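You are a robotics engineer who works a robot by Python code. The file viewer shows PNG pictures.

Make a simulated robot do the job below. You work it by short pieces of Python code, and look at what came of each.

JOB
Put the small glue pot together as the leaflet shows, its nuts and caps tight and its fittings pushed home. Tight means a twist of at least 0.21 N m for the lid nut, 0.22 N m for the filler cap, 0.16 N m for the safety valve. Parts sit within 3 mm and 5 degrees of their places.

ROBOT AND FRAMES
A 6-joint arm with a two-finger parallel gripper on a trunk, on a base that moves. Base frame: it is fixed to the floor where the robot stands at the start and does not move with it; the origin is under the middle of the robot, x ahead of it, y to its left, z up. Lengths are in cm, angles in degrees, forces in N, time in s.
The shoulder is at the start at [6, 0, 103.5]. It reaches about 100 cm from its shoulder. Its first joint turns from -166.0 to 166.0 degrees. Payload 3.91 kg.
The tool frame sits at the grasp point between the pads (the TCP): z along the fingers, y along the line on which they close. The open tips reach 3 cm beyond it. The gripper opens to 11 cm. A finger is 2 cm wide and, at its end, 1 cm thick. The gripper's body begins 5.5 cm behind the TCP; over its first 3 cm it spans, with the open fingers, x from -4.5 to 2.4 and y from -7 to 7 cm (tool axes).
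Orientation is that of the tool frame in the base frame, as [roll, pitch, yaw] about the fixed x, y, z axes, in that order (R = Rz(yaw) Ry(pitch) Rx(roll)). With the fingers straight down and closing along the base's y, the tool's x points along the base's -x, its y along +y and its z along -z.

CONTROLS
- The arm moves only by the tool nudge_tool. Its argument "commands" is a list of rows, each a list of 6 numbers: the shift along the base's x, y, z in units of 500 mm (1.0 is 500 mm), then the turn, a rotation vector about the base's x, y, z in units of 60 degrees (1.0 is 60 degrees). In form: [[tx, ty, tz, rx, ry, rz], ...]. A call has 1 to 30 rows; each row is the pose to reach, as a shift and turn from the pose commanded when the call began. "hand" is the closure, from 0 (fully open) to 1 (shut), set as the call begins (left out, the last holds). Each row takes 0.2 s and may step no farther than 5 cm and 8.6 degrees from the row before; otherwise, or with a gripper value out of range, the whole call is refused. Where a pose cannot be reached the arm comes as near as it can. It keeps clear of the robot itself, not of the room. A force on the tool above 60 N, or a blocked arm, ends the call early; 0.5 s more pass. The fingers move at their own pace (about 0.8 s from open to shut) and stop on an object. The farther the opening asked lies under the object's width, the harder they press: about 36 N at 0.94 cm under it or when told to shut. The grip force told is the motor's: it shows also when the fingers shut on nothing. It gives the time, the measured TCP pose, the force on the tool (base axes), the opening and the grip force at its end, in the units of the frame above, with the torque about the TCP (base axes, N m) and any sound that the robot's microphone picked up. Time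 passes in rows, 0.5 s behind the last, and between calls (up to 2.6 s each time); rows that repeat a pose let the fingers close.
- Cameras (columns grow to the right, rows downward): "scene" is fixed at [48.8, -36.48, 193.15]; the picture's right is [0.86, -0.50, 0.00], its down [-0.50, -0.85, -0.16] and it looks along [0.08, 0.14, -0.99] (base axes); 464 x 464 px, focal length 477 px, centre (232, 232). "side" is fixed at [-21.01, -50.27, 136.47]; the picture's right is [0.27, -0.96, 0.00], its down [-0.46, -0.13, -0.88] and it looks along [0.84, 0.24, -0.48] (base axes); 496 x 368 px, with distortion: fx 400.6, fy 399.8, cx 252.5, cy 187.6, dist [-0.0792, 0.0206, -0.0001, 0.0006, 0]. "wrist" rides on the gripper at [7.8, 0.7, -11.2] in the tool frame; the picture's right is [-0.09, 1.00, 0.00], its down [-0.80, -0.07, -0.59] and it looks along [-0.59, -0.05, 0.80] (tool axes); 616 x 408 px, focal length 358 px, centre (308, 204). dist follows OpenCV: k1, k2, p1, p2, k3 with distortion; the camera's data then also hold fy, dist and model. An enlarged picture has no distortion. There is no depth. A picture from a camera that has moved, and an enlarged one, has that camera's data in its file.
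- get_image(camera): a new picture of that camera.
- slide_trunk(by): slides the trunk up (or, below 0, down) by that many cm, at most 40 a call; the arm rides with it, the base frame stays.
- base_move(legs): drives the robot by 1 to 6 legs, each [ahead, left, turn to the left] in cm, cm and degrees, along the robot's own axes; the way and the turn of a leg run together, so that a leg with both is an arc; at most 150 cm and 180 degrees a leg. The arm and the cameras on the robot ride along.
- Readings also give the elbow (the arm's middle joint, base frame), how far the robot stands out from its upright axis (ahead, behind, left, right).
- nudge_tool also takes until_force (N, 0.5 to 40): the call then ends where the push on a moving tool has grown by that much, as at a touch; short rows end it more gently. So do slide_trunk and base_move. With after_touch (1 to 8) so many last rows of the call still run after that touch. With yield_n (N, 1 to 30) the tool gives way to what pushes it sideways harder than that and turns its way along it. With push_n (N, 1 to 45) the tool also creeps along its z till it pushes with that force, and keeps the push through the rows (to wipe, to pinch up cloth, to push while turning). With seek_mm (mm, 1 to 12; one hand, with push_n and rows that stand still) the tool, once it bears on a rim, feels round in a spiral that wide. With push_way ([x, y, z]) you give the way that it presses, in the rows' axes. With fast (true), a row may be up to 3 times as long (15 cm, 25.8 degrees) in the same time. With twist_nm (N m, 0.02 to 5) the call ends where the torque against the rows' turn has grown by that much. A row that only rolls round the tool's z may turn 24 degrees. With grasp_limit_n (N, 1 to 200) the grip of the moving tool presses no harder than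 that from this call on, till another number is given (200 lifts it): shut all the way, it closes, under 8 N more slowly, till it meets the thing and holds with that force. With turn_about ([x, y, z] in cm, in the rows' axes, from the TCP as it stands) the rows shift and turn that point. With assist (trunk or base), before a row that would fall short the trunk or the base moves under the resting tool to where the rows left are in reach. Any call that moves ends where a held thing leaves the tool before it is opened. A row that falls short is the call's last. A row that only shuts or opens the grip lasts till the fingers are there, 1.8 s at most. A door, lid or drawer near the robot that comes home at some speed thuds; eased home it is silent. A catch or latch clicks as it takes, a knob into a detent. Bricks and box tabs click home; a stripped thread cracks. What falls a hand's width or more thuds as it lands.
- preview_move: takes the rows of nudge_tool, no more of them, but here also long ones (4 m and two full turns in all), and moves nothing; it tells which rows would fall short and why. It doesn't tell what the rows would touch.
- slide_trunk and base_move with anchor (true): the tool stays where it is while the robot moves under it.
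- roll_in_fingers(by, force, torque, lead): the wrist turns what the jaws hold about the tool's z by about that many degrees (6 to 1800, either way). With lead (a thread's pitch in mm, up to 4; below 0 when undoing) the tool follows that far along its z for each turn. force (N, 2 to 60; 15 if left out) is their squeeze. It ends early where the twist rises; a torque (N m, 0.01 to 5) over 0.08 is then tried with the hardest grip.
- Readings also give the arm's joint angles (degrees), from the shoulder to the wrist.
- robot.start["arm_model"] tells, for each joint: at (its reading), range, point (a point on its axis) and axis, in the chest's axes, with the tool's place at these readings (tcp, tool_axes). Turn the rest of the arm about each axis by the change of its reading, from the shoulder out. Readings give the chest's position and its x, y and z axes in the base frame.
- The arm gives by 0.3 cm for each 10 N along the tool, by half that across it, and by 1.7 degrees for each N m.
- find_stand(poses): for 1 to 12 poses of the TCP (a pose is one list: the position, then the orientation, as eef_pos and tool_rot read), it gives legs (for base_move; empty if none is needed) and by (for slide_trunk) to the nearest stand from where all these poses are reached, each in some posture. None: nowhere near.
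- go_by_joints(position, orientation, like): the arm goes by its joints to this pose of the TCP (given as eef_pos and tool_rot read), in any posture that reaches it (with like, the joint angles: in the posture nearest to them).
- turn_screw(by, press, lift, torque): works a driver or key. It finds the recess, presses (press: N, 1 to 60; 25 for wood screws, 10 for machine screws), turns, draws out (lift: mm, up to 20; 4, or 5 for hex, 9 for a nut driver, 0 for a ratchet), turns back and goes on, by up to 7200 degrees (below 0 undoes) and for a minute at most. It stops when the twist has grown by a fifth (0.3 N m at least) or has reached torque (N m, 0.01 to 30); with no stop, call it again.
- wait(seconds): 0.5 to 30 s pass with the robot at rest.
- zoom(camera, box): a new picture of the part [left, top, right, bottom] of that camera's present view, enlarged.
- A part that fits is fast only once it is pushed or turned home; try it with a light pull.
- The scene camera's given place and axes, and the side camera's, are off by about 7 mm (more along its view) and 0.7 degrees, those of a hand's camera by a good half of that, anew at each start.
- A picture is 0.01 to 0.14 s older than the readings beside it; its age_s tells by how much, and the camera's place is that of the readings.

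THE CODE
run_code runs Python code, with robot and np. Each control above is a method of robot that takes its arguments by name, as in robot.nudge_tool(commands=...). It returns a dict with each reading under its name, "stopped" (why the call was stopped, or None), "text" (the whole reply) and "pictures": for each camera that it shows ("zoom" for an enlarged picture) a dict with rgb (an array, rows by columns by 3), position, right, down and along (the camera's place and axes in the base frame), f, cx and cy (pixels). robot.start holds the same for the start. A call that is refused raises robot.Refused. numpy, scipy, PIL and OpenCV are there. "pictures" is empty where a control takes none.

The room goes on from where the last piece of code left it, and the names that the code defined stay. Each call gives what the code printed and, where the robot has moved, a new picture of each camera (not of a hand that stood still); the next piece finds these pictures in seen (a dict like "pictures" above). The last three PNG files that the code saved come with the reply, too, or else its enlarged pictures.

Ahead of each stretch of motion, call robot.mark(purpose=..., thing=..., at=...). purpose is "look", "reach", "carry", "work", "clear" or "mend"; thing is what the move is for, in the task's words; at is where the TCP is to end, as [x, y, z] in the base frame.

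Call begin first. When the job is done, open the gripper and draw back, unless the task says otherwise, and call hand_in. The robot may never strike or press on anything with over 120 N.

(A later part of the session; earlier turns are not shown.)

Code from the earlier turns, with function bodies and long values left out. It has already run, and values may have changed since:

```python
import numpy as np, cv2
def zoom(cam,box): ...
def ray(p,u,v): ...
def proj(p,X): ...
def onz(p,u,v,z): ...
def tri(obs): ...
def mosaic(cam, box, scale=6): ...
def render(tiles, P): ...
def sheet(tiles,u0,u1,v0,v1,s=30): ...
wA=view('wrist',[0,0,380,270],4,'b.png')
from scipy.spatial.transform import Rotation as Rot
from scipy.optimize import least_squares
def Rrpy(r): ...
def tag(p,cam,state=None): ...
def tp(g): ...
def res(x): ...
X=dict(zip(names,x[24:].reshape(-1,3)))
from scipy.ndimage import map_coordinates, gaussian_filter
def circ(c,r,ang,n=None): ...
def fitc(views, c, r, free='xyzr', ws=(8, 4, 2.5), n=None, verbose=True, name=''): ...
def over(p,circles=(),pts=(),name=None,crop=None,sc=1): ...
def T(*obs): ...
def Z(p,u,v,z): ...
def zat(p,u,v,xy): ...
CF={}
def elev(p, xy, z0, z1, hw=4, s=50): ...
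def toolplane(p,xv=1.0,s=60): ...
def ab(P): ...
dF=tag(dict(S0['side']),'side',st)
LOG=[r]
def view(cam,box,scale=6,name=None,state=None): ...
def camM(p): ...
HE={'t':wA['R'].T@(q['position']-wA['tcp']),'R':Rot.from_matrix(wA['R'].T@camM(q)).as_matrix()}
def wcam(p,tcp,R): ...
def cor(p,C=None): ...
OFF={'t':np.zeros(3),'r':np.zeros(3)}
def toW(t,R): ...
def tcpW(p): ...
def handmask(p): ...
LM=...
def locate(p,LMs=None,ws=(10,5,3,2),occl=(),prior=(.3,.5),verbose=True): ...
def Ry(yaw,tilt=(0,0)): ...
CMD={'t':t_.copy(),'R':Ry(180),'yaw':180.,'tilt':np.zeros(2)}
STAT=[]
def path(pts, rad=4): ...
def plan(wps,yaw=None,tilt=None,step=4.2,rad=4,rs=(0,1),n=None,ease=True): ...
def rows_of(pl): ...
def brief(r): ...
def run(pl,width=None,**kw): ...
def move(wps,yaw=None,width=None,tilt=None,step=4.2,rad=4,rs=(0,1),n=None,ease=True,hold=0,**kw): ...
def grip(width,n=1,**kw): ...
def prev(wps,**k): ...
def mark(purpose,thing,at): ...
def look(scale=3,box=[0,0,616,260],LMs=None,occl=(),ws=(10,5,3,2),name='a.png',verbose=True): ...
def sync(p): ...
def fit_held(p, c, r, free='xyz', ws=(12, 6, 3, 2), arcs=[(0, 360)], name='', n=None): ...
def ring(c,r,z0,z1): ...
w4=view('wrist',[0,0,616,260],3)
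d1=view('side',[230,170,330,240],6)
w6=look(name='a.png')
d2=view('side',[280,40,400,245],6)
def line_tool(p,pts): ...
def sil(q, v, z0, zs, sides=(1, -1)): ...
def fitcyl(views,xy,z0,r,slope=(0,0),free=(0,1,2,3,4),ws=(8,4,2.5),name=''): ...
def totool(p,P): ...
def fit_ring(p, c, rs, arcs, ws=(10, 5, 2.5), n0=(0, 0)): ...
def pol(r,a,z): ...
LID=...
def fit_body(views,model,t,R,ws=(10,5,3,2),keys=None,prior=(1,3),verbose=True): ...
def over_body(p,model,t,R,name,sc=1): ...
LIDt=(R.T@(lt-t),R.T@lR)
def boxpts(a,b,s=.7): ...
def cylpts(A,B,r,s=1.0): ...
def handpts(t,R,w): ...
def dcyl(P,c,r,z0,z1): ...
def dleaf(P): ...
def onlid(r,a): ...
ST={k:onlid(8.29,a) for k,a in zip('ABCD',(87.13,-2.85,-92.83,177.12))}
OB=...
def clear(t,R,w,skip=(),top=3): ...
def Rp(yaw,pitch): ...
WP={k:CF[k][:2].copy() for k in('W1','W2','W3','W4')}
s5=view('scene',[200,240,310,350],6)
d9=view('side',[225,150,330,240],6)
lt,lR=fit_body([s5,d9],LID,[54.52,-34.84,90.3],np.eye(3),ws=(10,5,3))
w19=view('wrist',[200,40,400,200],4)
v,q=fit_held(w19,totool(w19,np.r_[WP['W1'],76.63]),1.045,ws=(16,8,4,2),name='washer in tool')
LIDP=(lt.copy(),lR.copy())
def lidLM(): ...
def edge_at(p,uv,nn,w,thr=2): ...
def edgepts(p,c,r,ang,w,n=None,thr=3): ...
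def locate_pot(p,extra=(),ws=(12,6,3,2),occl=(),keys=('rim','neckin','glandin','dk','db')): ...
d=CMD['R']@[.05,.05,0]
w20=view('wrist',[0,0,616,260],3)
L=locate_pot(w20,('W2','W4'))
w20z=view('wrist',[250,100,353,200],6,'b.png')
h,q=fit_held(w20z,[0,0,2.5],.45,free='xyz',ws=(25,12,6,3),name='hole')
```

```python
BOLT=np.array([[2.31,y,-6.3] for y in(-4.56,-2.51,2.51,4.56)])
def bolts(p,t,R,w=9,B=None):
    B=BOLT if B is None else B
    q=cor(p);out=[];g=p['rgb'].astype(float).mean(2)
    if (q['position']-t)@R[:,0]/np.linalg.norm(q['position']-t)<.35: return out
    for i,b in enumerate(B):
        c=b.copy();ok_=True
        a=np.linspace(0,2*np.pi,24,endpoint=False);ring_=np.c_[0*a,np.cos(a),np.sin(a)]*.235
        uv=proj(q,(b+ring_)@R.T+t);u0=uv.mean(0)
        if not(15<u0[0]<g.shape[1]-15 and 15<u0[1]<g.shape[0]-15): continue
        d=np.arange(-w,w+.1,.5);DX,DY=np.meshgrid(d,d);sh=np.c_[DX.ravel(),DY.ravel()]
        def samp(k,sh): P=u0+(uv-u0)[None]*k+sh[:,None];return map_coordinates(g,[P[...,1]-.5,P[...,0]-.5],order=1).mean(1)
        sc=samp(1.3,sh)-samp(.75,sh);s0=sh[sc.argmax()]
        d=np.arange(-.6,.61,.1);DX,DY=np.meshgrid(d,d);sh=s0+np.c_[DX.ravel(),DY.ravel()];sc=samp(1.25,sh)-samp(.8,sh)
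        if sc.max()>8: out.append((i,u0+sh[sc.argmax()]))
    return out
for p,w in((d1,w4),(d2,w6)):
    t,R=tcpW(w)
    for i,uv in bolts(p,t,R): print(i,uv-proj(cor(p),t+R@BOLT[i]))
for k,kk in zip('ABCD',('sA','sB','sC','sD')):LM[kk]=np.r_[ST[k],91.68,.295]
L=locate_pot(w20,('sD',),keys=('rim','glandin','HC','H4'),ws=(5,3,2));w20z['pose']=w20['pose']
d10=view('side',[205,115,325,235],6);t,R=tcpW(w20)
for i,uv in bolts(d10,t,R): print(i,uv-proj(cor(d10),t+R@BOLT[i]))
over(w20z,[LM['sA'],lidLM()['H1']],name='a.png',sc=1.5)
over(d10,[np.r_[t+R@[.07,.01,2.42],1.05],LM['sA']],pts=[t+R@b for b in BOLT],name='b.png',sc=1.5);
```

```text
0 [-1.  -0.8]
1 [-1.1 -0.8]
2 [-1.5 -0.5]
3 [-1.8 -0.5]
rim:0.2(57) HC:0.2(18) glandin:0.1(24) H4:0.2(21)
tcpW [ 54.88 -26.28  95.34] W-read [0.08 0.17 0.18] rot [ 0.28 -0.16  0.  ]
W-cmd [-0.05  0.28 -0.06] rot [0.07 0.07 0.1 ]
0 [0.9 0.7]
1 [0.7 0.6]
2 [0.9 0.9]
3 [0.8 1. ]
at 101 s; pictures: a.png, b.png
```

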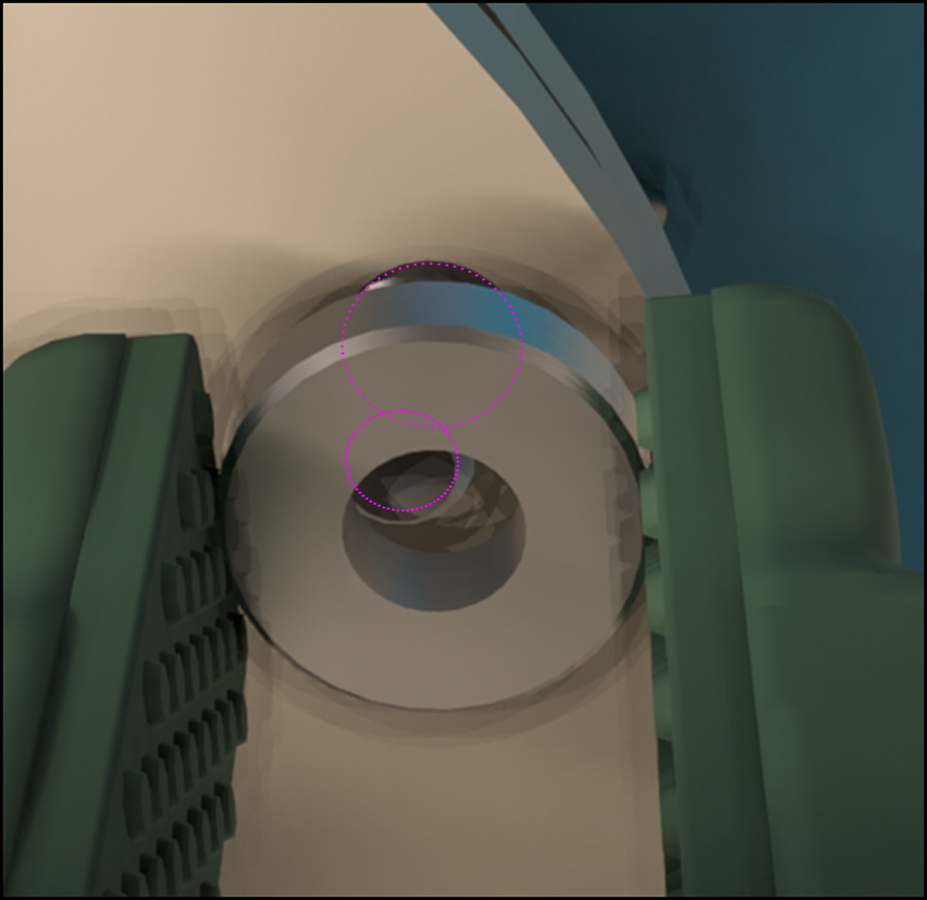

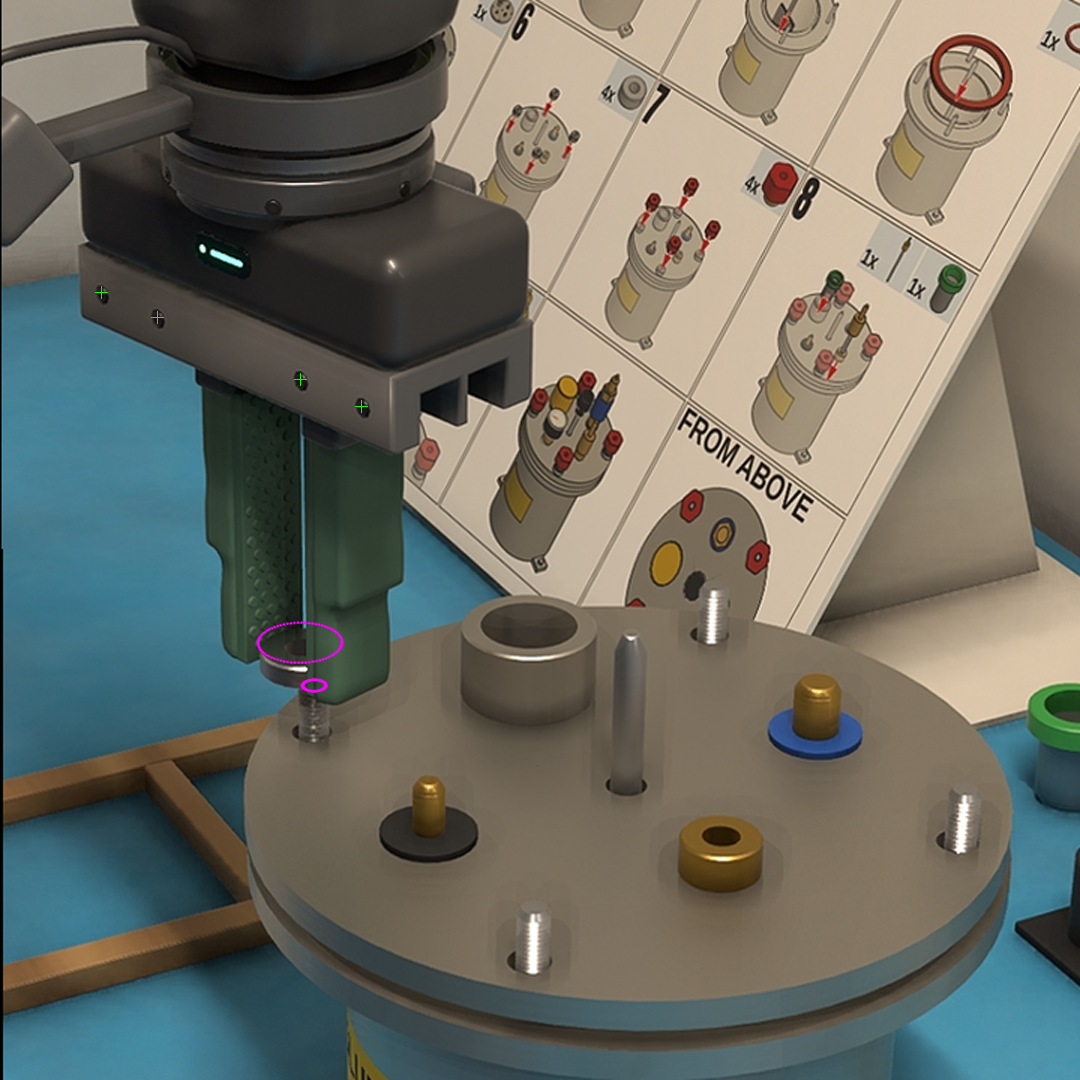

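```python
KEYS=('rim','glandin','neckin','HC','H1','H2','H3','H4','dk','db')
def where(extra=('sA','sB','sC','sD'),keys=None,ws=(12,6,3,2),name=None,side=True,occl=()):
    p=view('wrist',[0,0,616,260],3)
    p['pose']=(lambda q:(q['position'],camM(q)))(wcam(p,(CMD['t']+p['tcp']+OFF['t'])/2,p['R']))
    L={k:v for k,v in lidLM().items() if k in (keys or KEYS)};L.update({k:LM[k] for k in extra if k in LM})
    t,R=locate(p,L,ws=ws,occl=occl);print('W-cmd',t-CMD['t'],'rot',Rot.from_matrix(R@CMD['R'].T).as_rotvec(degrees=True))
    if side:
        u=proj(cor(dF),t+R@[2.3,0,-6.3]);d=view('side',[u[0]-41,u[1]-30,u[0]+41,u[1]+31],6)
        print('bolts',[np.round(uv-proj(cor(d),t+R@BOLT[i]),1).tolist() for i,uv in bolts(d,t,R)])
    if name: over(p,L.values(),name=name,sc=.7)
    return p,t,R
def align(t,R,ptool,target,gain=.85):
    e=np.asarray(target)[:2]-(t+R@ptool)[:2];print('misfit',np.round(e,3));CMD['t']=t.copy();CMD.pop('lost',None);return t[:2]+gain*e,np.linalg.norm(e)
WT=np.array([.07,.01,2.42])
g,e=align(t,R,WT,ST['A'])
move([np.r_[g,94.95]],n=2,hold=1)
p,t,R=where(keys=('rim','glandin','HC','H4'))
g,e=align(t,R,WT,ST['A'])
if e<.12:
    move([np.r_[g,94.7],np.r_[g,93.1]],n=8,rad=.1,ease=False,until_force=4)
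p,t,R=where(keys=('rim','glandin','HC','H4'),name='a.png')
d10=view('side',[215,160,298,222],6,'b.png')
```

```text
misfit [ 0.11 -0.33]
| time=101.7 pos=[54.86, -26.87, 94.79] rot=[-179.8, -0.1, 150.1] force=[0.7, 1.1, 2.3] moment=[0.03, -0.02, 0.04] width=2.09 force=17.7 joint angles=[25.2, 27.3, 0.0, 106.9, -0.2, 45.9, 5.0]  
  > joints allow a turn about the tool's z of: [160.0, -170.0]
rim:0.6(36) HC:0.4(18) glandin:0.5(24) H4:0.4(8) sA:1.1(8) sD:0.2(24)
tcpW [ 54.92 -26.67  94.82] W-read [0.06 0.2  0.03] rot [-0.49 -0.85 -0.1 ]
W-cmd [-0.06 -0.11 -0.13] rot [-0.62 -0.67 -0.  ]
bolts [[4.5, -5.1], [4.3, -5.0], [4.1, -5.0], [3.7, -5.1]]
misfit [0.05 0.1 ]
| time=104.0 pos=[55.01, -26.7, 93.18] rot=[-179.8, -0.2, 150.1] force=[-1.9, 2.0, 2.5] moment=[0.1, 0.03, 0.05] width=2.09 force=17.5 joint angles=[25.1, 29.2, 0.0, 107.5, -0.1, 43.4, 5.0] STOP: stopped in row 8: the force on the tool changed by as much as was asked; the commanded pose now lies on the row's line, as far along as the tool got
  > joints allow a turn about the tool's z of: [160.0, -170.0]
  > stopped in row 8: the force on the tool changed by as much as was asked; the commanded pose now lies on the row's line, as far along as the tool got
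rim:0.3(39) HC:0.3(17) glandin:0.1(24) H4:0.2(21) sA:0.8(7)
tcpW [ 54.96 -26.59  93.45] W-read [-0.05  0.11  0.27] rot [ 0.14 -0.36  0.17]
W-cmd [-0.18 -0.04  0.15] rot [ 0.07 -0.09  0.27]
bolts [[1.2, -0.4], [0.8, -0.5], [1.3, -0.3], [1.3, -0.4]]
at 104 s; pictures: scene, wrist, side, a.png, b.png
```

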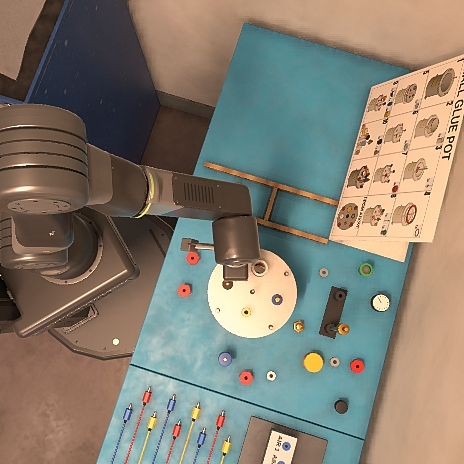

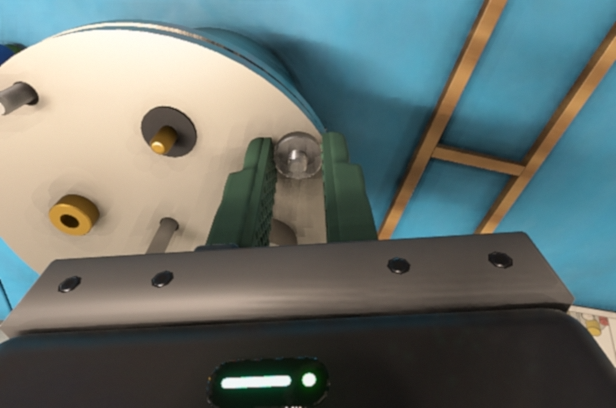

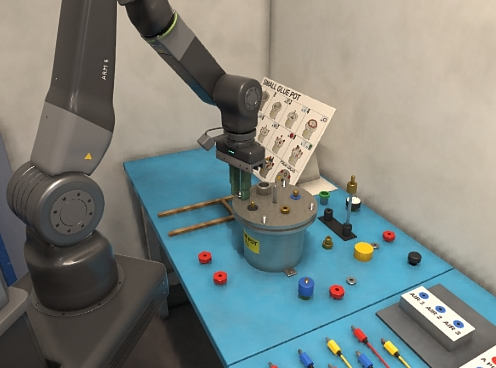

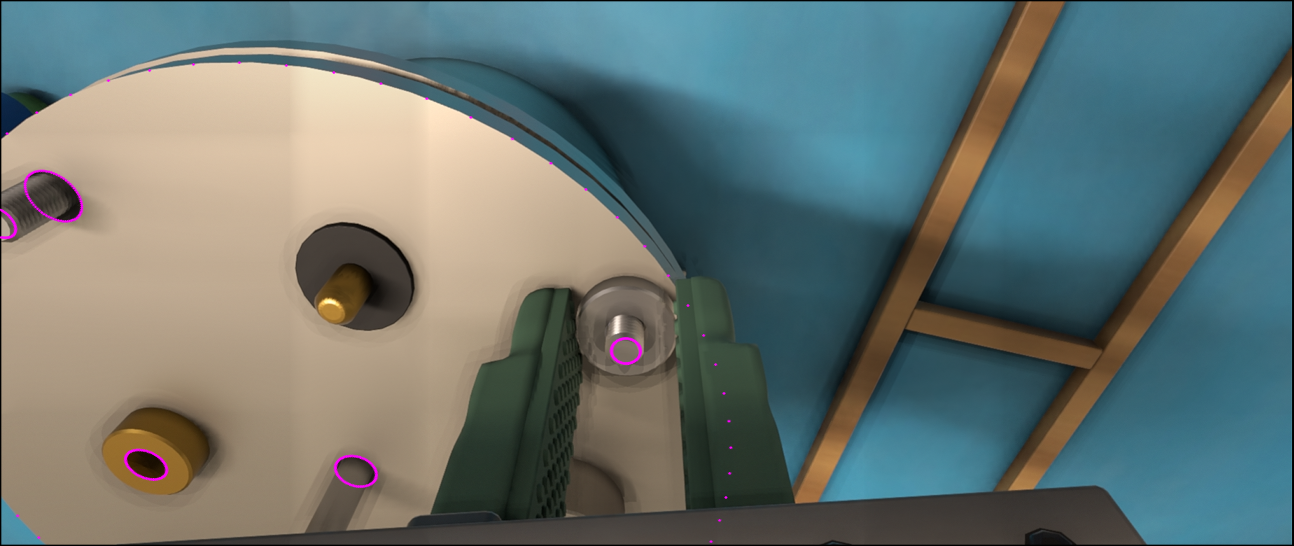

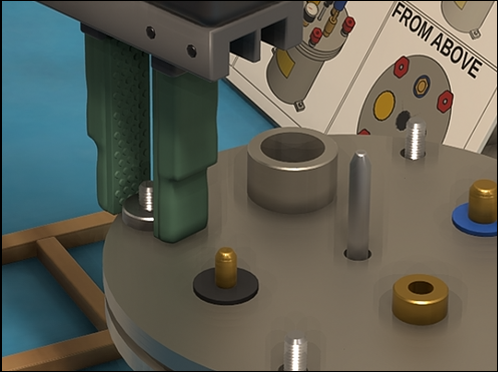

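```python
HEn=np.array([7.96,.8,-11.07])  # camera place in the tool frame as the pictures' data give it
def guess(p):
    R=p['R'];a=p['tcp']+OFF['t'];b=p['position']-R@HEn+OFF['t']
    return ((a+b)/2 if CMD.get('lost') else (a+b+.7*CMD['t'])/2.7),R
def where(L=None,ws=(8,5,3,2),name=None,side=True,occl=(),sc=.7,verbose=True,p=None):
    p=p or view('wrist',[0,0,616,260],3);t0,R0=guess(p);x=np.zeros(6)
    if L is None: L={k:v for k,v in lidLM().items() if k in KEYS};L.update(LM)
    pose=lambda x:(t0+x[:3],Rot.from_rotvec(np.radians(x[3:])).as_matrix()@R0)
    Bo=[];qd=None
    if side:
        u=proj(cor(dF),t0+R0@[2.3,0,-6.3])
        if 0<u[0]<496 and 0<u[1]<368:
            d=view('side',[u[0]-41,u[1]-30,u[0]+41,u[1]+31],6);Bo=bolts(d,t0,R0);qd=cor(d)
            if Bo:
                e=np.array([uv-proj(qd,t0+R0@BOLT[i]) for i,uv in Bo]);k=np.linalg.norm(e-np.median(e,0),axis=1)<1.2;Bo=[b for b,kk in zip(Bo,k) if kk]
                if len(Bo)<3:Bo=[]
    m=handmask(p);q0=wcam(p,t0,R0)
    for P in occl: cv2.fillConvexPoly(m,cv2.convexHull(proj(q0,P).astype(np.int32)),1)
    P=e_=nn=None
    def f(x):
        t,R=pose(x);r=[x[:3]/.06,x[3:]/.035]+[(proj(qd,t+R@BOLT[i])-uv)*1.0 for i,uv in Bo]
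        if P is not None:
            z=((proj(wcam({'f':p['f'],'cx':p['cx'],'cy':p['cy']},t,R),P)-e_)*nn).sum(1);r=[np.sign(z)*fs*np.sqrt(np.log1p((z/fs)**2))]+r
        return np.concatenate(r)
    x=least_squares(f,x).x
    for w in ws:
        q=wcam(p,*pose(x));p['pose']=(q['position'],camM(q));E=[];fs=max(.6,w/4)
        for n,v in L.items():
            if (v[:3]-q['position'])@q['along']<5: continue
            e,n_,a=edgepts(p,v[:3],v[3],np.linspace(0,2*np.pi,int(np.clip(v[3]*25,24,150)),endpoint=False),w)
            if len(e):
                ok=m[e[:,1].astype(int),e[:,0].astype(int)]==0
                if ok.sum()>5:E.append((n,circ(v[:3],v[3],a[ok]),e[ok],n_[ok]))
        if not E: break
        P,e_,nn=(np.vstack([e[j] for e in E]) for j in(1,2,3));s=least_squares(f,x);x=s.x
    t,R=pose(x);q=wcam(p,t,R);p['pose']=(q['position'],camM(q))
    if verbose:
        print(' '.join('%s:%.1f(%d)'%(e[0],np.median(np.abs(((proj(q,e[1])-e[2])*e[3]).sum(1))),len(e[1])) for e in E),'bolts',np.mean([uv-proj(qd,t+R@BOLT[i]) for i,uv in Bo],0) if Bo else None)
        print('tcpW',t,'-guess',x,'W-cmd',t-CMD['t'],'rot',Rot.from_matrix(R@CMD['R'].T).as_rotvec(degrees=True))
    if name: over(p,L.values(),name=name,sc=sc)
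    return p,t,R
def check(pl,w,skip=()):
    o=[(clear(q,Ry(y,tt),w,skip,1)[0][0],i) for i,(q,y,tt) in enumerate(pl)];o.sort();print('clearance',o[:3],'rows',len(pl));return o[0][0][0]
def go_(wps,width=None,skip=(),need=.3,wchk=None,**k):
    pl=plan(wps,**k);c=check(pl,wchk or max(width or 0,LOG[-1]['gripper_width']),skip)
    assert c>=need and len(pl)<=30
    return run(pl,width)
KEYS=('rim','glandin','neckin','HC','H1','H2','H3','H4')
LM.pop('flange',None)
p,t,R=where();CMD['t']=t.copy();CMD.pop('lost',None)
mark('clear','washer',np.r_[t[:2],97])
grip(3.2)
mark('reach','washer',np.r_[WP['W2'],79.25])
go_([t+[0,0,5],np.r_[WP['W2'],98.5],np.r_[WP['W2'],81.5]],yaw=116,rad=5,rs=(.05,.6),skip=('W2','sA','flange'))
p,t,R=where(name='a.png')
```

```text
rim:0.2(37) HC:0.5(18) glandin:0.1(24) H4:0.3(20) bolts [ 1.17 -0.11]
tcpW [ 55.01 -26.59  93.41] -guess [-0.06 -0.04  0.05  0.02 -0.   -0.02] W-cmd [-0.13 -0.04  0.11] rot [-0.05  0.27  0.08]
| time=104.9 pos=[54.98, -26.82, 93.27] rot=[-179.9, -0.2, 150.1] force=[0.1, 1.1, 1.9] moment=[0.03, -0.04, -0.01] width=3.18 force=0.2 joint angles=[25.1, 29.3, 0.0, 107.4, -0.1, 43.5, 4.9]  
  > mean force: [-1.35, 1.05, 1.56]
  > joints allow a turn about the tool's z of: [160.0, -170.0]
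clearance [((2.4, 'finger', 'neck'), 1), ((2.5, 'finger', 'neck'), 0), ((3.0, 'finger', 'neck'), 2)] rows 13
| time=107.9 pos=[72.73, -39.68, 81.34] rot=[179.9, -0.3, 115.7] force=[0.3, -0.7, -0.1] moment=[-0.05, 0.01, -0.02] width=3.17 force=0.1 joint angles=[29.2, 61.1, 0.0, 68.3, 0.3, 50.7, 34.8]  
  > joints allow a turn about the tool's z of: [130.0, -200.0]
W2:0.3(18) bolts None
tcpW [ 72.9  -39.55  81.5 ] -guess [ 0.05  0.02  0.01  0.   -0.   -0.  ] W-cmd [ 0.1  -0.11  0.  ] rot [ 0.31  0.04 -0.3 ]
at 108 s; pictures: scene, wrist, side, a.png
```

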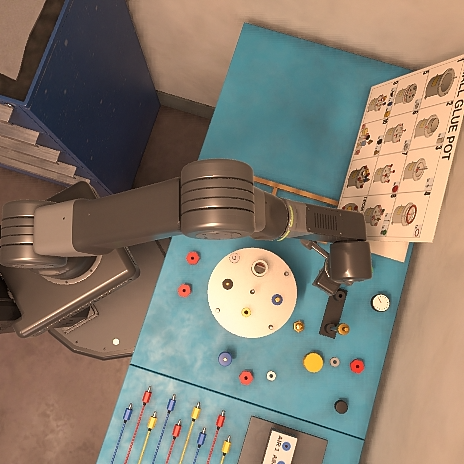

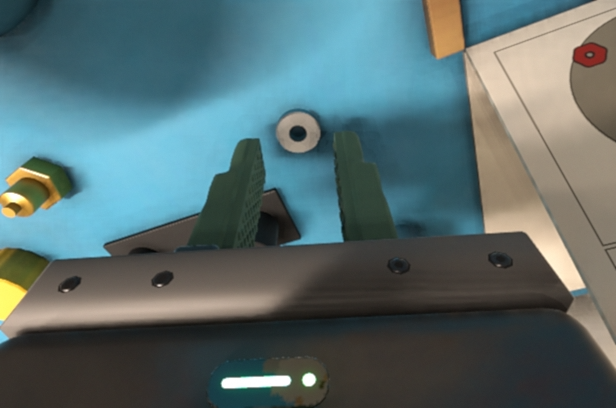

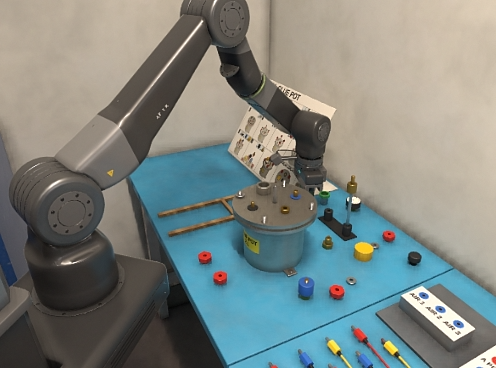

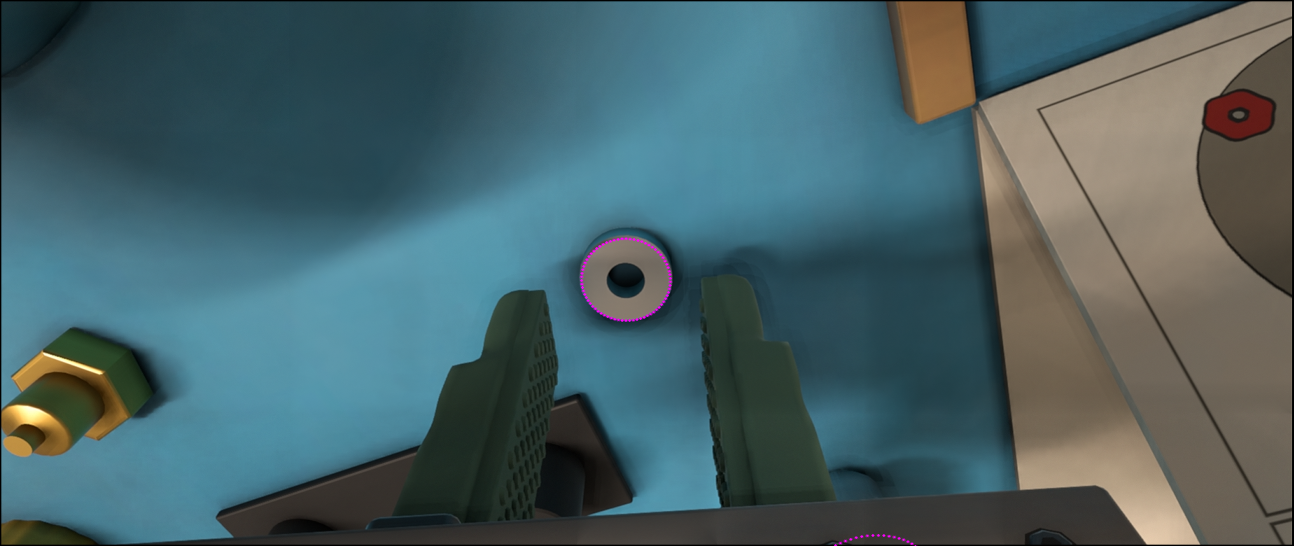

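```python
def pick_washer(k,p,t,R):
    c=totool(p,np.r_[WP[k],76.63]);h,_=fit_held(p,c,.45,free='xy',ws=(10,5,2.5),name='hole');h2,_=fit_held(p,h[:3],.45,free='xyz',ws=(3,2),name='hole')
    c=(h[:3]+h2[:3])/2;assert abs(c[2]-h[2])<.2
    CMD['t']=np.r_[WP[k],76.63]-R@c;g=CMD['t'][:2]+.85*(WP[k]-CMD['t'][:2])
    move([np.r_[g,79.24]],n=5,until_force=5);grip(0,grasp_limit_n=20)
    LM.pop(k,None);OB.pop(k,None)
def held_washer(p):
    z=view('wrist',[250,100,353,200],6);h,q=fit_held(z,[0,0,2.57],.45,free='xyz',ws=(30,15,6,3),name='held hole');z['pose']=p['pose'];return h[:3],z
def seat_washer(s,t,R,c):
    g,e=align(t,R,c,ST[s]);zc=91.68+.6+c[2]
    if e>.12:
        move([np.r_[g,zc+.2]],n=2,hold=1);p,t,R=where();g,e=align(t,R,c,ST[s])
        assert e<.16
    move([np.r_[g,CMD['t'][2]-.25],np.r_[g,zc-1.65]],n=8,rad=.1,ease=False,until_force=4)
    p,t,R=where(name='a.png');print('washer bottom',(t+R@c)[2]-.6);CMD['t']=t.copy();CMD.pop('lost',None);return p,t,R
pick_washer('W2',p,t,R)
mark('carry','washer',np.r_[ST['B'],93.5])
go_([np.r_[WP['W2'],98],np.r_[ST['B'],98],np.r_[ST['B'],95.5]],yaw=140,rad=4,rs=(.5,.95),skip=('sB',))
p,t,R=where(name='a.png');c,z=held_washer(p);print(t+R@c,ST['B']);over(z,[LM['sB']],name='b.png');
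```

```text
hole [0.121, -0.054, 4.873, 0.45] med 0.07 inl 1.00 n 120
hole [0.124, -0.053, 4.867, 0.45] med 0.06 inl 1.00 n 120
| time=109.6 pos=[72.7, -39.56, 79.04] rot=[179.9, -0.2, 115.7] force=[-0.1, 0.5, 0.3] moment=[0.02, -0.04, 0.04] width=3.17 force=0.0 joint angles=[29.1, 63.2, 0.0, 68.5, 0.3, 48.4, 34.8]  
  > joints allow a turn about the tool's z of: [130.0, -200.0]
| time=111.0 pos=[72.63, -39.4, 79.05] rot=[-179.9, -0.1, 115.8] force=[0.5, 0.1, -0.1] moment=[-0.01, 0.0, -0.04] width=2.06 force=21.5 joint angles=[29.0, 63.2, 0.0, 68.4, -0.1, 48.4, 35.1]  
  > mean force: [-0.06, 0.11, 0.14]
  > joints allow a turn about the tool's z of: [130.0, -200.0]
clearance [((2.2, 'finger', 'flange'), 9), ((2.9, 'body', 'leaflet'), 0), ((3.0, 'finger', 'flange'), 8)] rows 10
| time=113.4 pos=[62.54, -35.58, 95.32] rot=[179.9, -0.1, 140.2] force=[0.5, 0.6, 0.0] moment=[0.0, -0.01, -0.01] width=2.03 force=21.2 joint angles=[30.7, 37.8, 0.0, 87.0, 0.2, 55.2, 9.0]  
  > joints allow a turn about the tool's z of: [160.0, -180.0]
rim:0.6(42) neckin:0.1(17) H2:1.0(11) H3:1.0(18) W3:0.4(16) bolts [ 1.03 -0.46]
tcpW [ 62.7  -35.38  95.37] -guess [-0.06 -0.02 -0.09  0.08  0.01 -0.07] W-cmd [-0.1  -0.12 -0.13] rot [0.23 0.02 0.13]
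held hole [0.083, 0.01, 2.41, 0.45] med 0.09 inl 1.00 n 120
[ 62.64 -35.31  92.96] [ 62.8  -35.25]
at 113 s; pictures: scene, wrist, side, a.png, b.png
```

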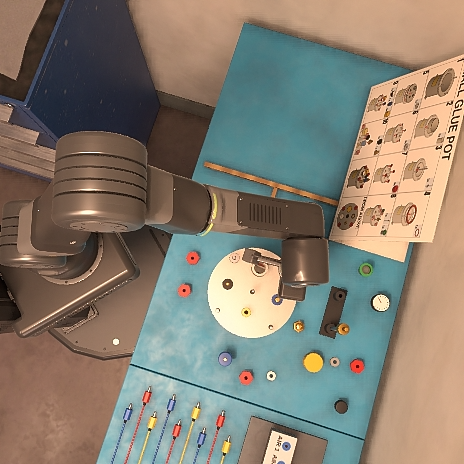

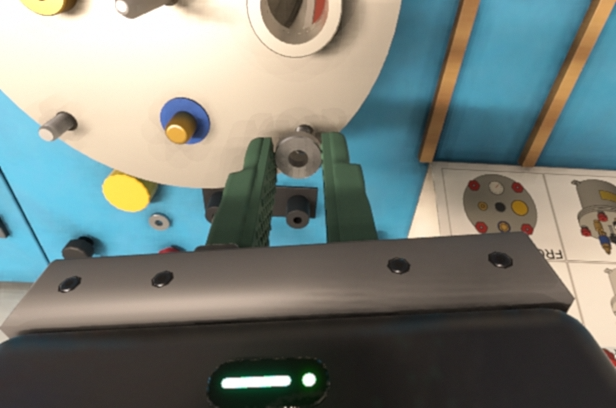

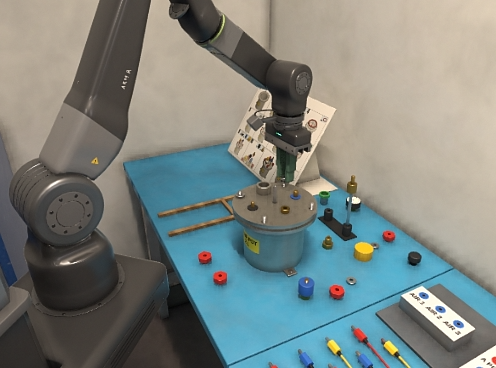

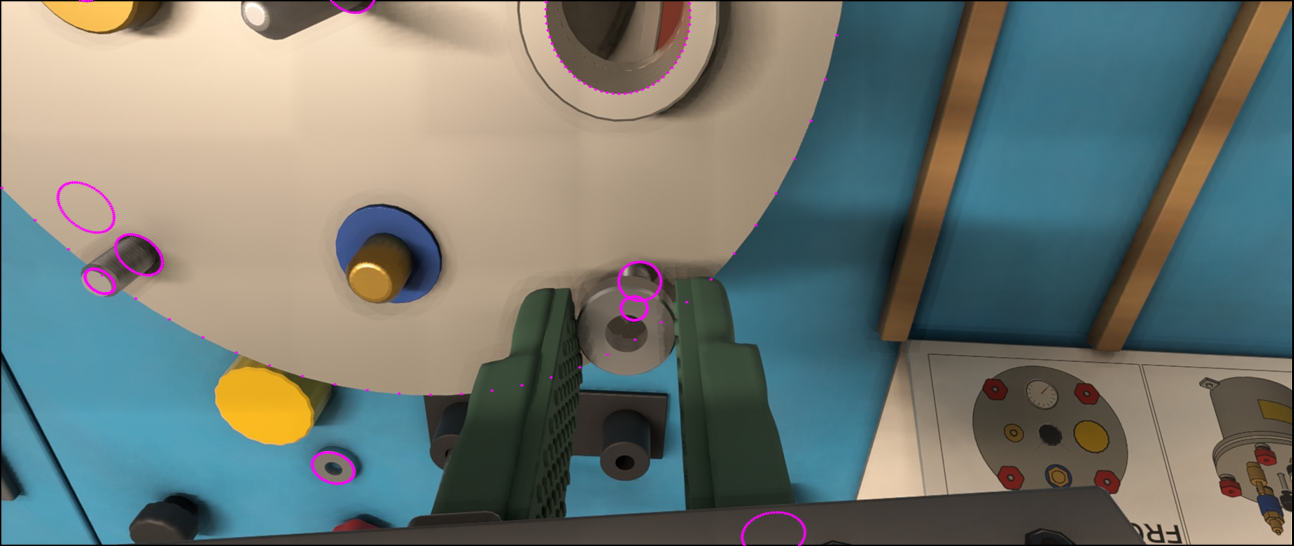

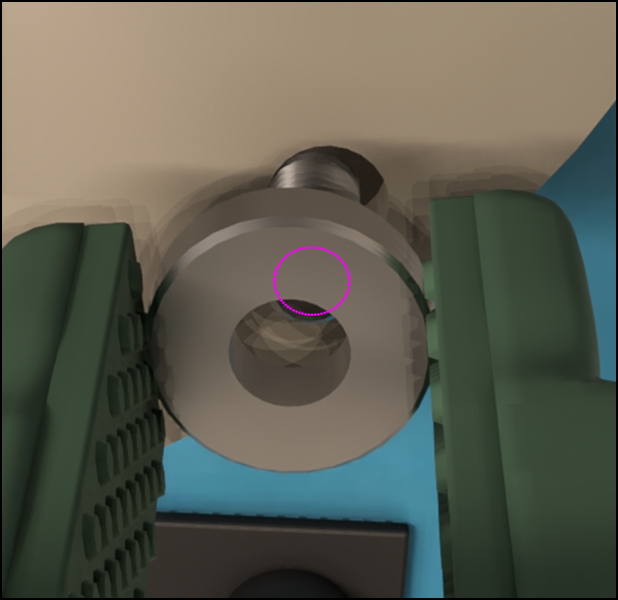

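```python
def refit_lid(keys=('rim','glandin','neckin','dk','db','HC')):
    global LIDP
    s=view('scene',[200,240,310,350],6);d=view('side',[225,165,330,240],6)
    LIDP=fit_body([s,d],LID,*LIDP,ws=(6,4,3),keys=keys,prior=(.3,.1));return s,d
refit_lid()
p,t,R=where(p=p)
p,t,R=seat_washer('B',t,R,c)
```

```text
body [ 54.61 -34.75  90.3 ] rot [-0.1  -0.08 -0.05] med 0.25 inl 0.95 n 503
rim:0.5(42) neckin:0.1(17) H2:1.0(10) H3:0.7(15) W3:0.5(16) bolts [ 1.   -0.35]
tcpW [ 62.7  -35.38  95.38] -guess [-0.06 -0.03 -0.09  0.08  0.01 -0.07] W-cmd [-0.1  -0.12 -0.12] rot [0.22 0.03 0.13]
misfit [0.16 0.05]
| time=114.0 pos=[62.59, -35.42, 94.78] rot=[179.9, -0.2, 140.2] force=[-0.3, 0.3, -0.6] moment=[0.02, -0.01, 0.02] width=2.03 force=20.7 joint angles=[30.5, 38.3, 0.0, 87.2, 0.2, 54.6, 9.2]  
  > joints allow a turn about the tool's z of: [160.0, -180.0]
rim:0.4(40) neckin:0.3(17) H2:1.3(6) H3:0.8(13) W3:0.1(15) bolts [ 0.6 -0.3]
tcpW [ 62.81 -35.27  94.89] -guess [ 0.04  0.06  0.01  0.05 -0.02 -0.02] W-cmd [-0.02  0.06 -0.  ] rot [0.25 0.07 0.18]
misfit [ 0.05 -0.05]
| time=116.3 pos=[62.72, -35.48, 93.42] rot=[179.9, -0.1, 140.2] force=[-0.4, -1.0, -1.1] moment=[-0.03, -0.02, 0.03] width=2.03 force=21.6 joint angles=[30.5, 39.7, 0.0, 87.7, 0.2, 52.7, 9.2] STOP: stopped in row 8: the force on the tool changed by as much as was asked; the commanded pose now lies on the row's line, as far along as the tool got
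  > joints allow a turn about the tool's z of: [160.0, -180.0]
  > stopped in row 8: the force on the tool changed by as much as was asked; the commanded pose now lies on the row's line, as far along as the tool got
rim:0.9(38) HC:0.6(7) neckin:0.1(18) H3:0.6(19) W3:0.8(17) bolts [1.16 0.06]
tcpW [ 62.84 -35.24  93.51] -guess [-0.01  0.08 -0.04  0.09  0.01 -0.02] W-cmd [-0.01  0.09 -0.03] rot [0.23 0.02 0.18]
washer bottom 90.50206066481587
at 116 s; pictures: scene, wrist, side, a.png
```

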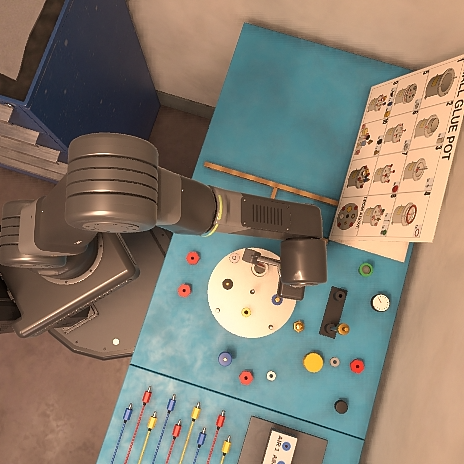

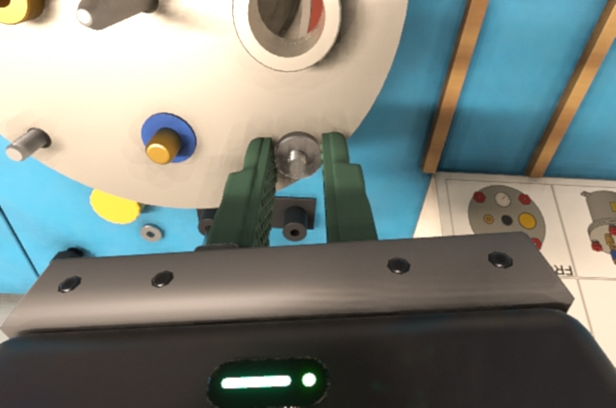

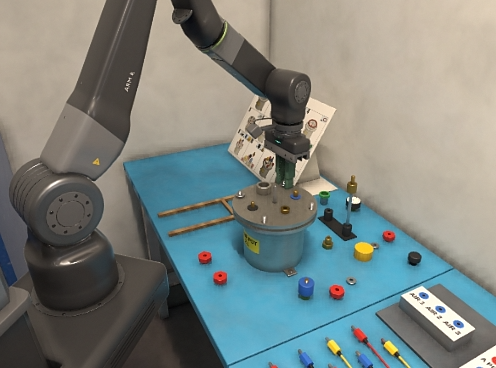

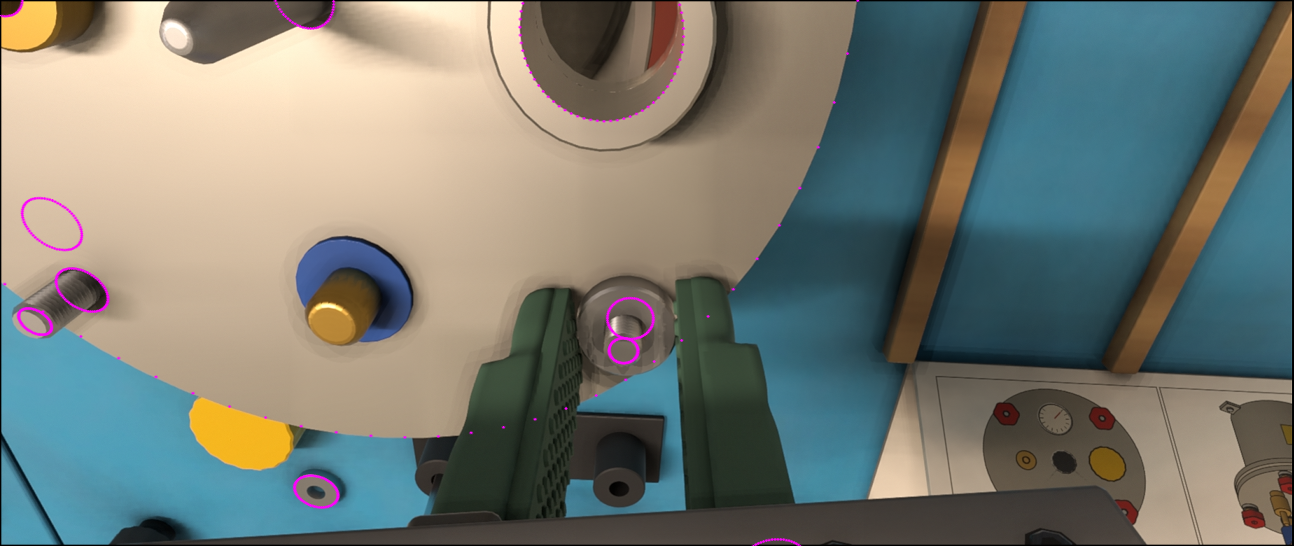

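```python
mark('clear','washer',np.r_[t[:2],97])
grip(3.0)
mark('reach','washer',np.r_[WP['W3'],79.25])
go_([t+[0,0,6.5],np.r_[WP['W3'],100],np.r_[WP['W3'],82.3]],yaw=114,rad=4,rs=(.05,.55),skip=('W3','sB','flange'),need=1.0)
p,t,R=where(name='a.png')
d=view('side',[315,160,425,270],5,'b.png');s=view('scene',[290,300,400,410],5,'c.png')
```

```text
| time=117.0 pos=[62.78, -35.4, 93.39] rot=[179.9, -0.3, 140.2] force=[0.0, -0.9, 0.0] moment=[0.0, 0.01, 0.01] width=2.96 force=0.0 joint angles=[30.3, 39.7, 0.0, 87.6, 0.1, 52.8, 9.4]  
  > mean force: [-0.54, -0.42, 0.02]
  > joints allow a turn about the tool's z of: [160.0, -180.0]
clearance [((1.4, 'finger', 'cap'), 13), ((2.0, 'body', 'diphead'), 11), ((2.0, 'finger', 'cap'), 12)] rows 14
| time=120.3 pos=[63.69, -58.89, 82.26] rot=[179.8, -0.1, 114.2] force=[0.0, 0.2, -0.4] moment=[0.04, 0.03, 0.02] width=2.96 force=0.1 joint angles=[47.8, 67.2, 0.0, 51.8, 0.2, 60.8, 17.9]  
  > joints allow a turn about the tool's z of: [150.0, -190.0]
W3:0.2(21) bolts [ 0.64 -0.18]
tcpW [ 63.85 -58.66  82.39] -guess [ 0.09  0.04 -0.01  0.02 -0.    0.  ] W-cmd [ 0.09 -0.05  0.09] rot [ 0.19 -0.14  0.2 ]
at 120 s; pictures: scene, wrist, side, a.png, b.png, c.png
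```

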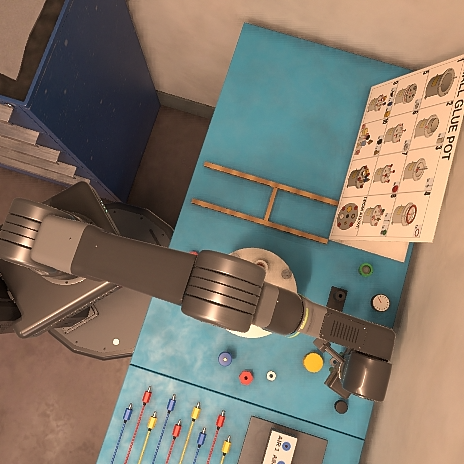

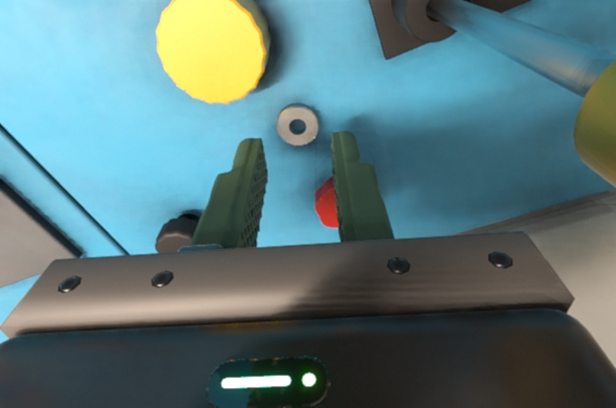

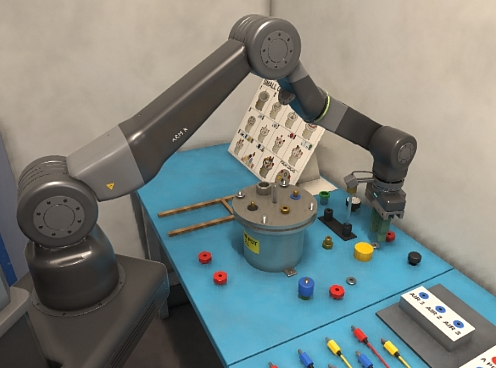

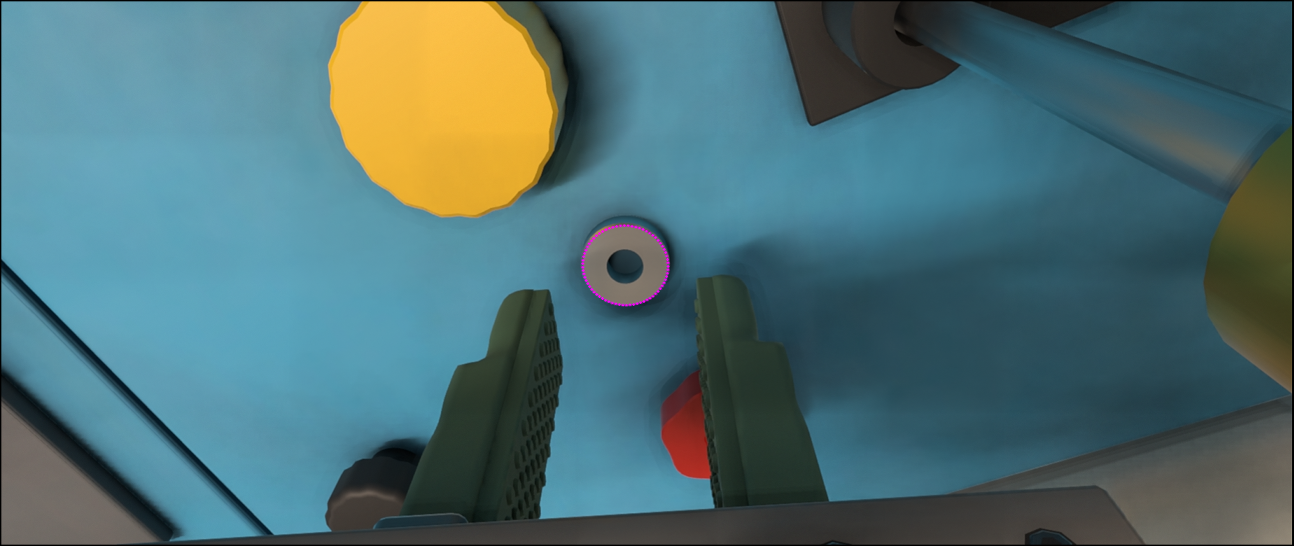

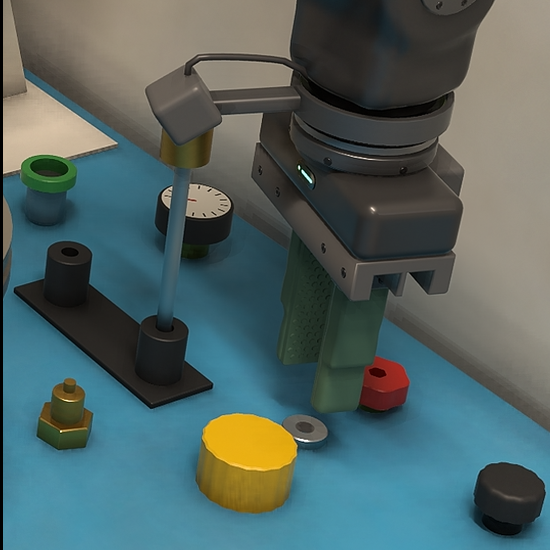

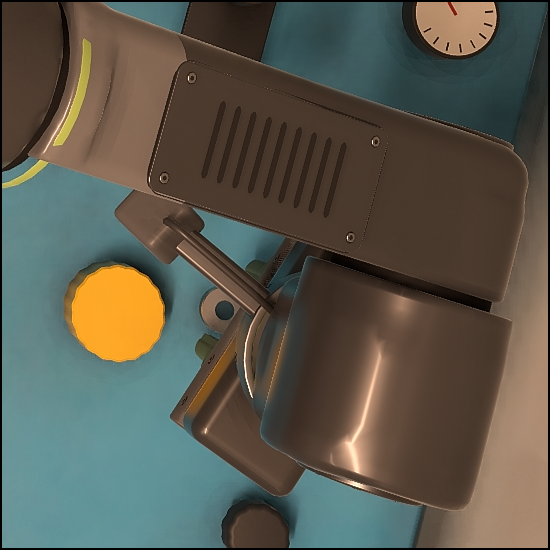

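```python
pick_washer('W3',p,t,R)
mark('carry','washer',np.r_[ST['C'],93.5])
go_([np.r_[WP['W3'],98.5],np.r_[ST['C'],98.5],np.r_[ST['C'],95.5]],yaw=135,rad=4,rs=(.6,.95),skip=('sC',),need=1.0)
p,t,R=where();c,z=held_washer(p);over(z,[LM['sC']],name='b.png')
p,t,R=seat_washer('C',t,R,c)
```

```text
hole [0.076, -0.096, 5.762, 0.45] med 0.07 inl 1.00 n 120
hole [0.083, -0.095, 5.746, 0.45] med 0.06 inl 1.00 n 120
| time=122.0 pos=[63.59, -58.57, 79.13] rot=[179.8, -0.1, 114.2] force=[0.8, 1.4, 1.9] moment=[0.02, 0.02, 0.01] width=2.95 force=0.1 joint angles=[47.8, 69.8, 0.0, 52.2, 0.2, 57.8, 17.9]  
  > joints allow a turn about the tool's z of: [150.0, -190.0]
| time=123.0 pos=[63.58, -58.59, 79.13] rot=[180.0, -0.3, 114.2] force=[0.1, -0.2, -0.3] moment=[-0.03, 0.0, -0.01] width=2.04 force=20.6 joint angles=[47.8, 70.0, 0.0, 51.9, 0.1, 58.3, 18.0]  
  > mean force: [0.08, 0.57, 0.75]
  > joints allow a turn about the tool's z of: [150.0, -190.0]
clearance [((1.3, 'finger', 'cap'), 0), ((1.6, 'finger', 'cap'), 1), ((2.1, 'body', 'diphead'), 2)] rows 12
| time=125.9 pos=[54.01, -43.18, 95.41] rot=[179.9, -0.1, 135.1] force=[0.0, 0.2, 0.1] moment=[0.01, 0.05, -0.01] width=2.05 force=20.5 joint angles=[43.9, 36.9, 0.0, 88.3, -0.1, 54.7, 1.1]  
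  > joints allow a turn about the tool's z of: [170.0, -170.0]
rim:0.2(47) neckin:0.7(11) glandin:0.5(13) H3:1.0(15) W4:1.0(26) bolts [ 0.29 -0.21]
tcpW [ 54.09 -43.08  95.57] -guess [-0.02 -0.03  0.05 -0.05  0.07 -0.01] W-cmd [-0.02  0.04  0.07] rot [0.09 0.07 0.09]
held hole [-4.224, -0.529, 10.073, 0.45] med 0.75 inl 0.69 n 72
misfit [-2.59  3.3 ]
| time=126.9 pos=[51.79, -40.54, 102.43] rot=[179.9, -0.1, 135.1] force=[0.0, 0.4, -0.9] moment=[0.0, -0.01, -0.04] width=2.05 force=20.4 joint angles=[43.3, 27.2, 0.0, 90.3, 0.0, 62.5, 1.7]  
  > joints allow a turn about the tool's z of: [170.0, -170.0]
rim:0.3(66) HC:0.2(17) neckin:0.3(30) glandin:0.3(24) H3:0.4(14) W4:0.9(25) strain:0.9(14) sB:0.9(6) sC:1.0(6) bolts [-0.05  0.07]
tcpW [ 51.91 -40.32 102.55] -guess [ 0.03  0.01 -0.03 -0.05  0.03 -0.06] W-cmd [ 0.02 -0.04 -0.01] rot [0.09 0.03 0.04]
misfit [-0.41  0.54]
Traceback (most recent call last):
  File "code50", line 6, in <module>
    p,t,R=seat_washer('C',t,R,c)
          ~~~~~~~~~~~^^^^^^^^^^^
  File "code47", line 14, in seat_washer
    assert e<.16
           ^^^^^
AssertionError
at 127 s; pictures: scene, wrist, side, b.png
```

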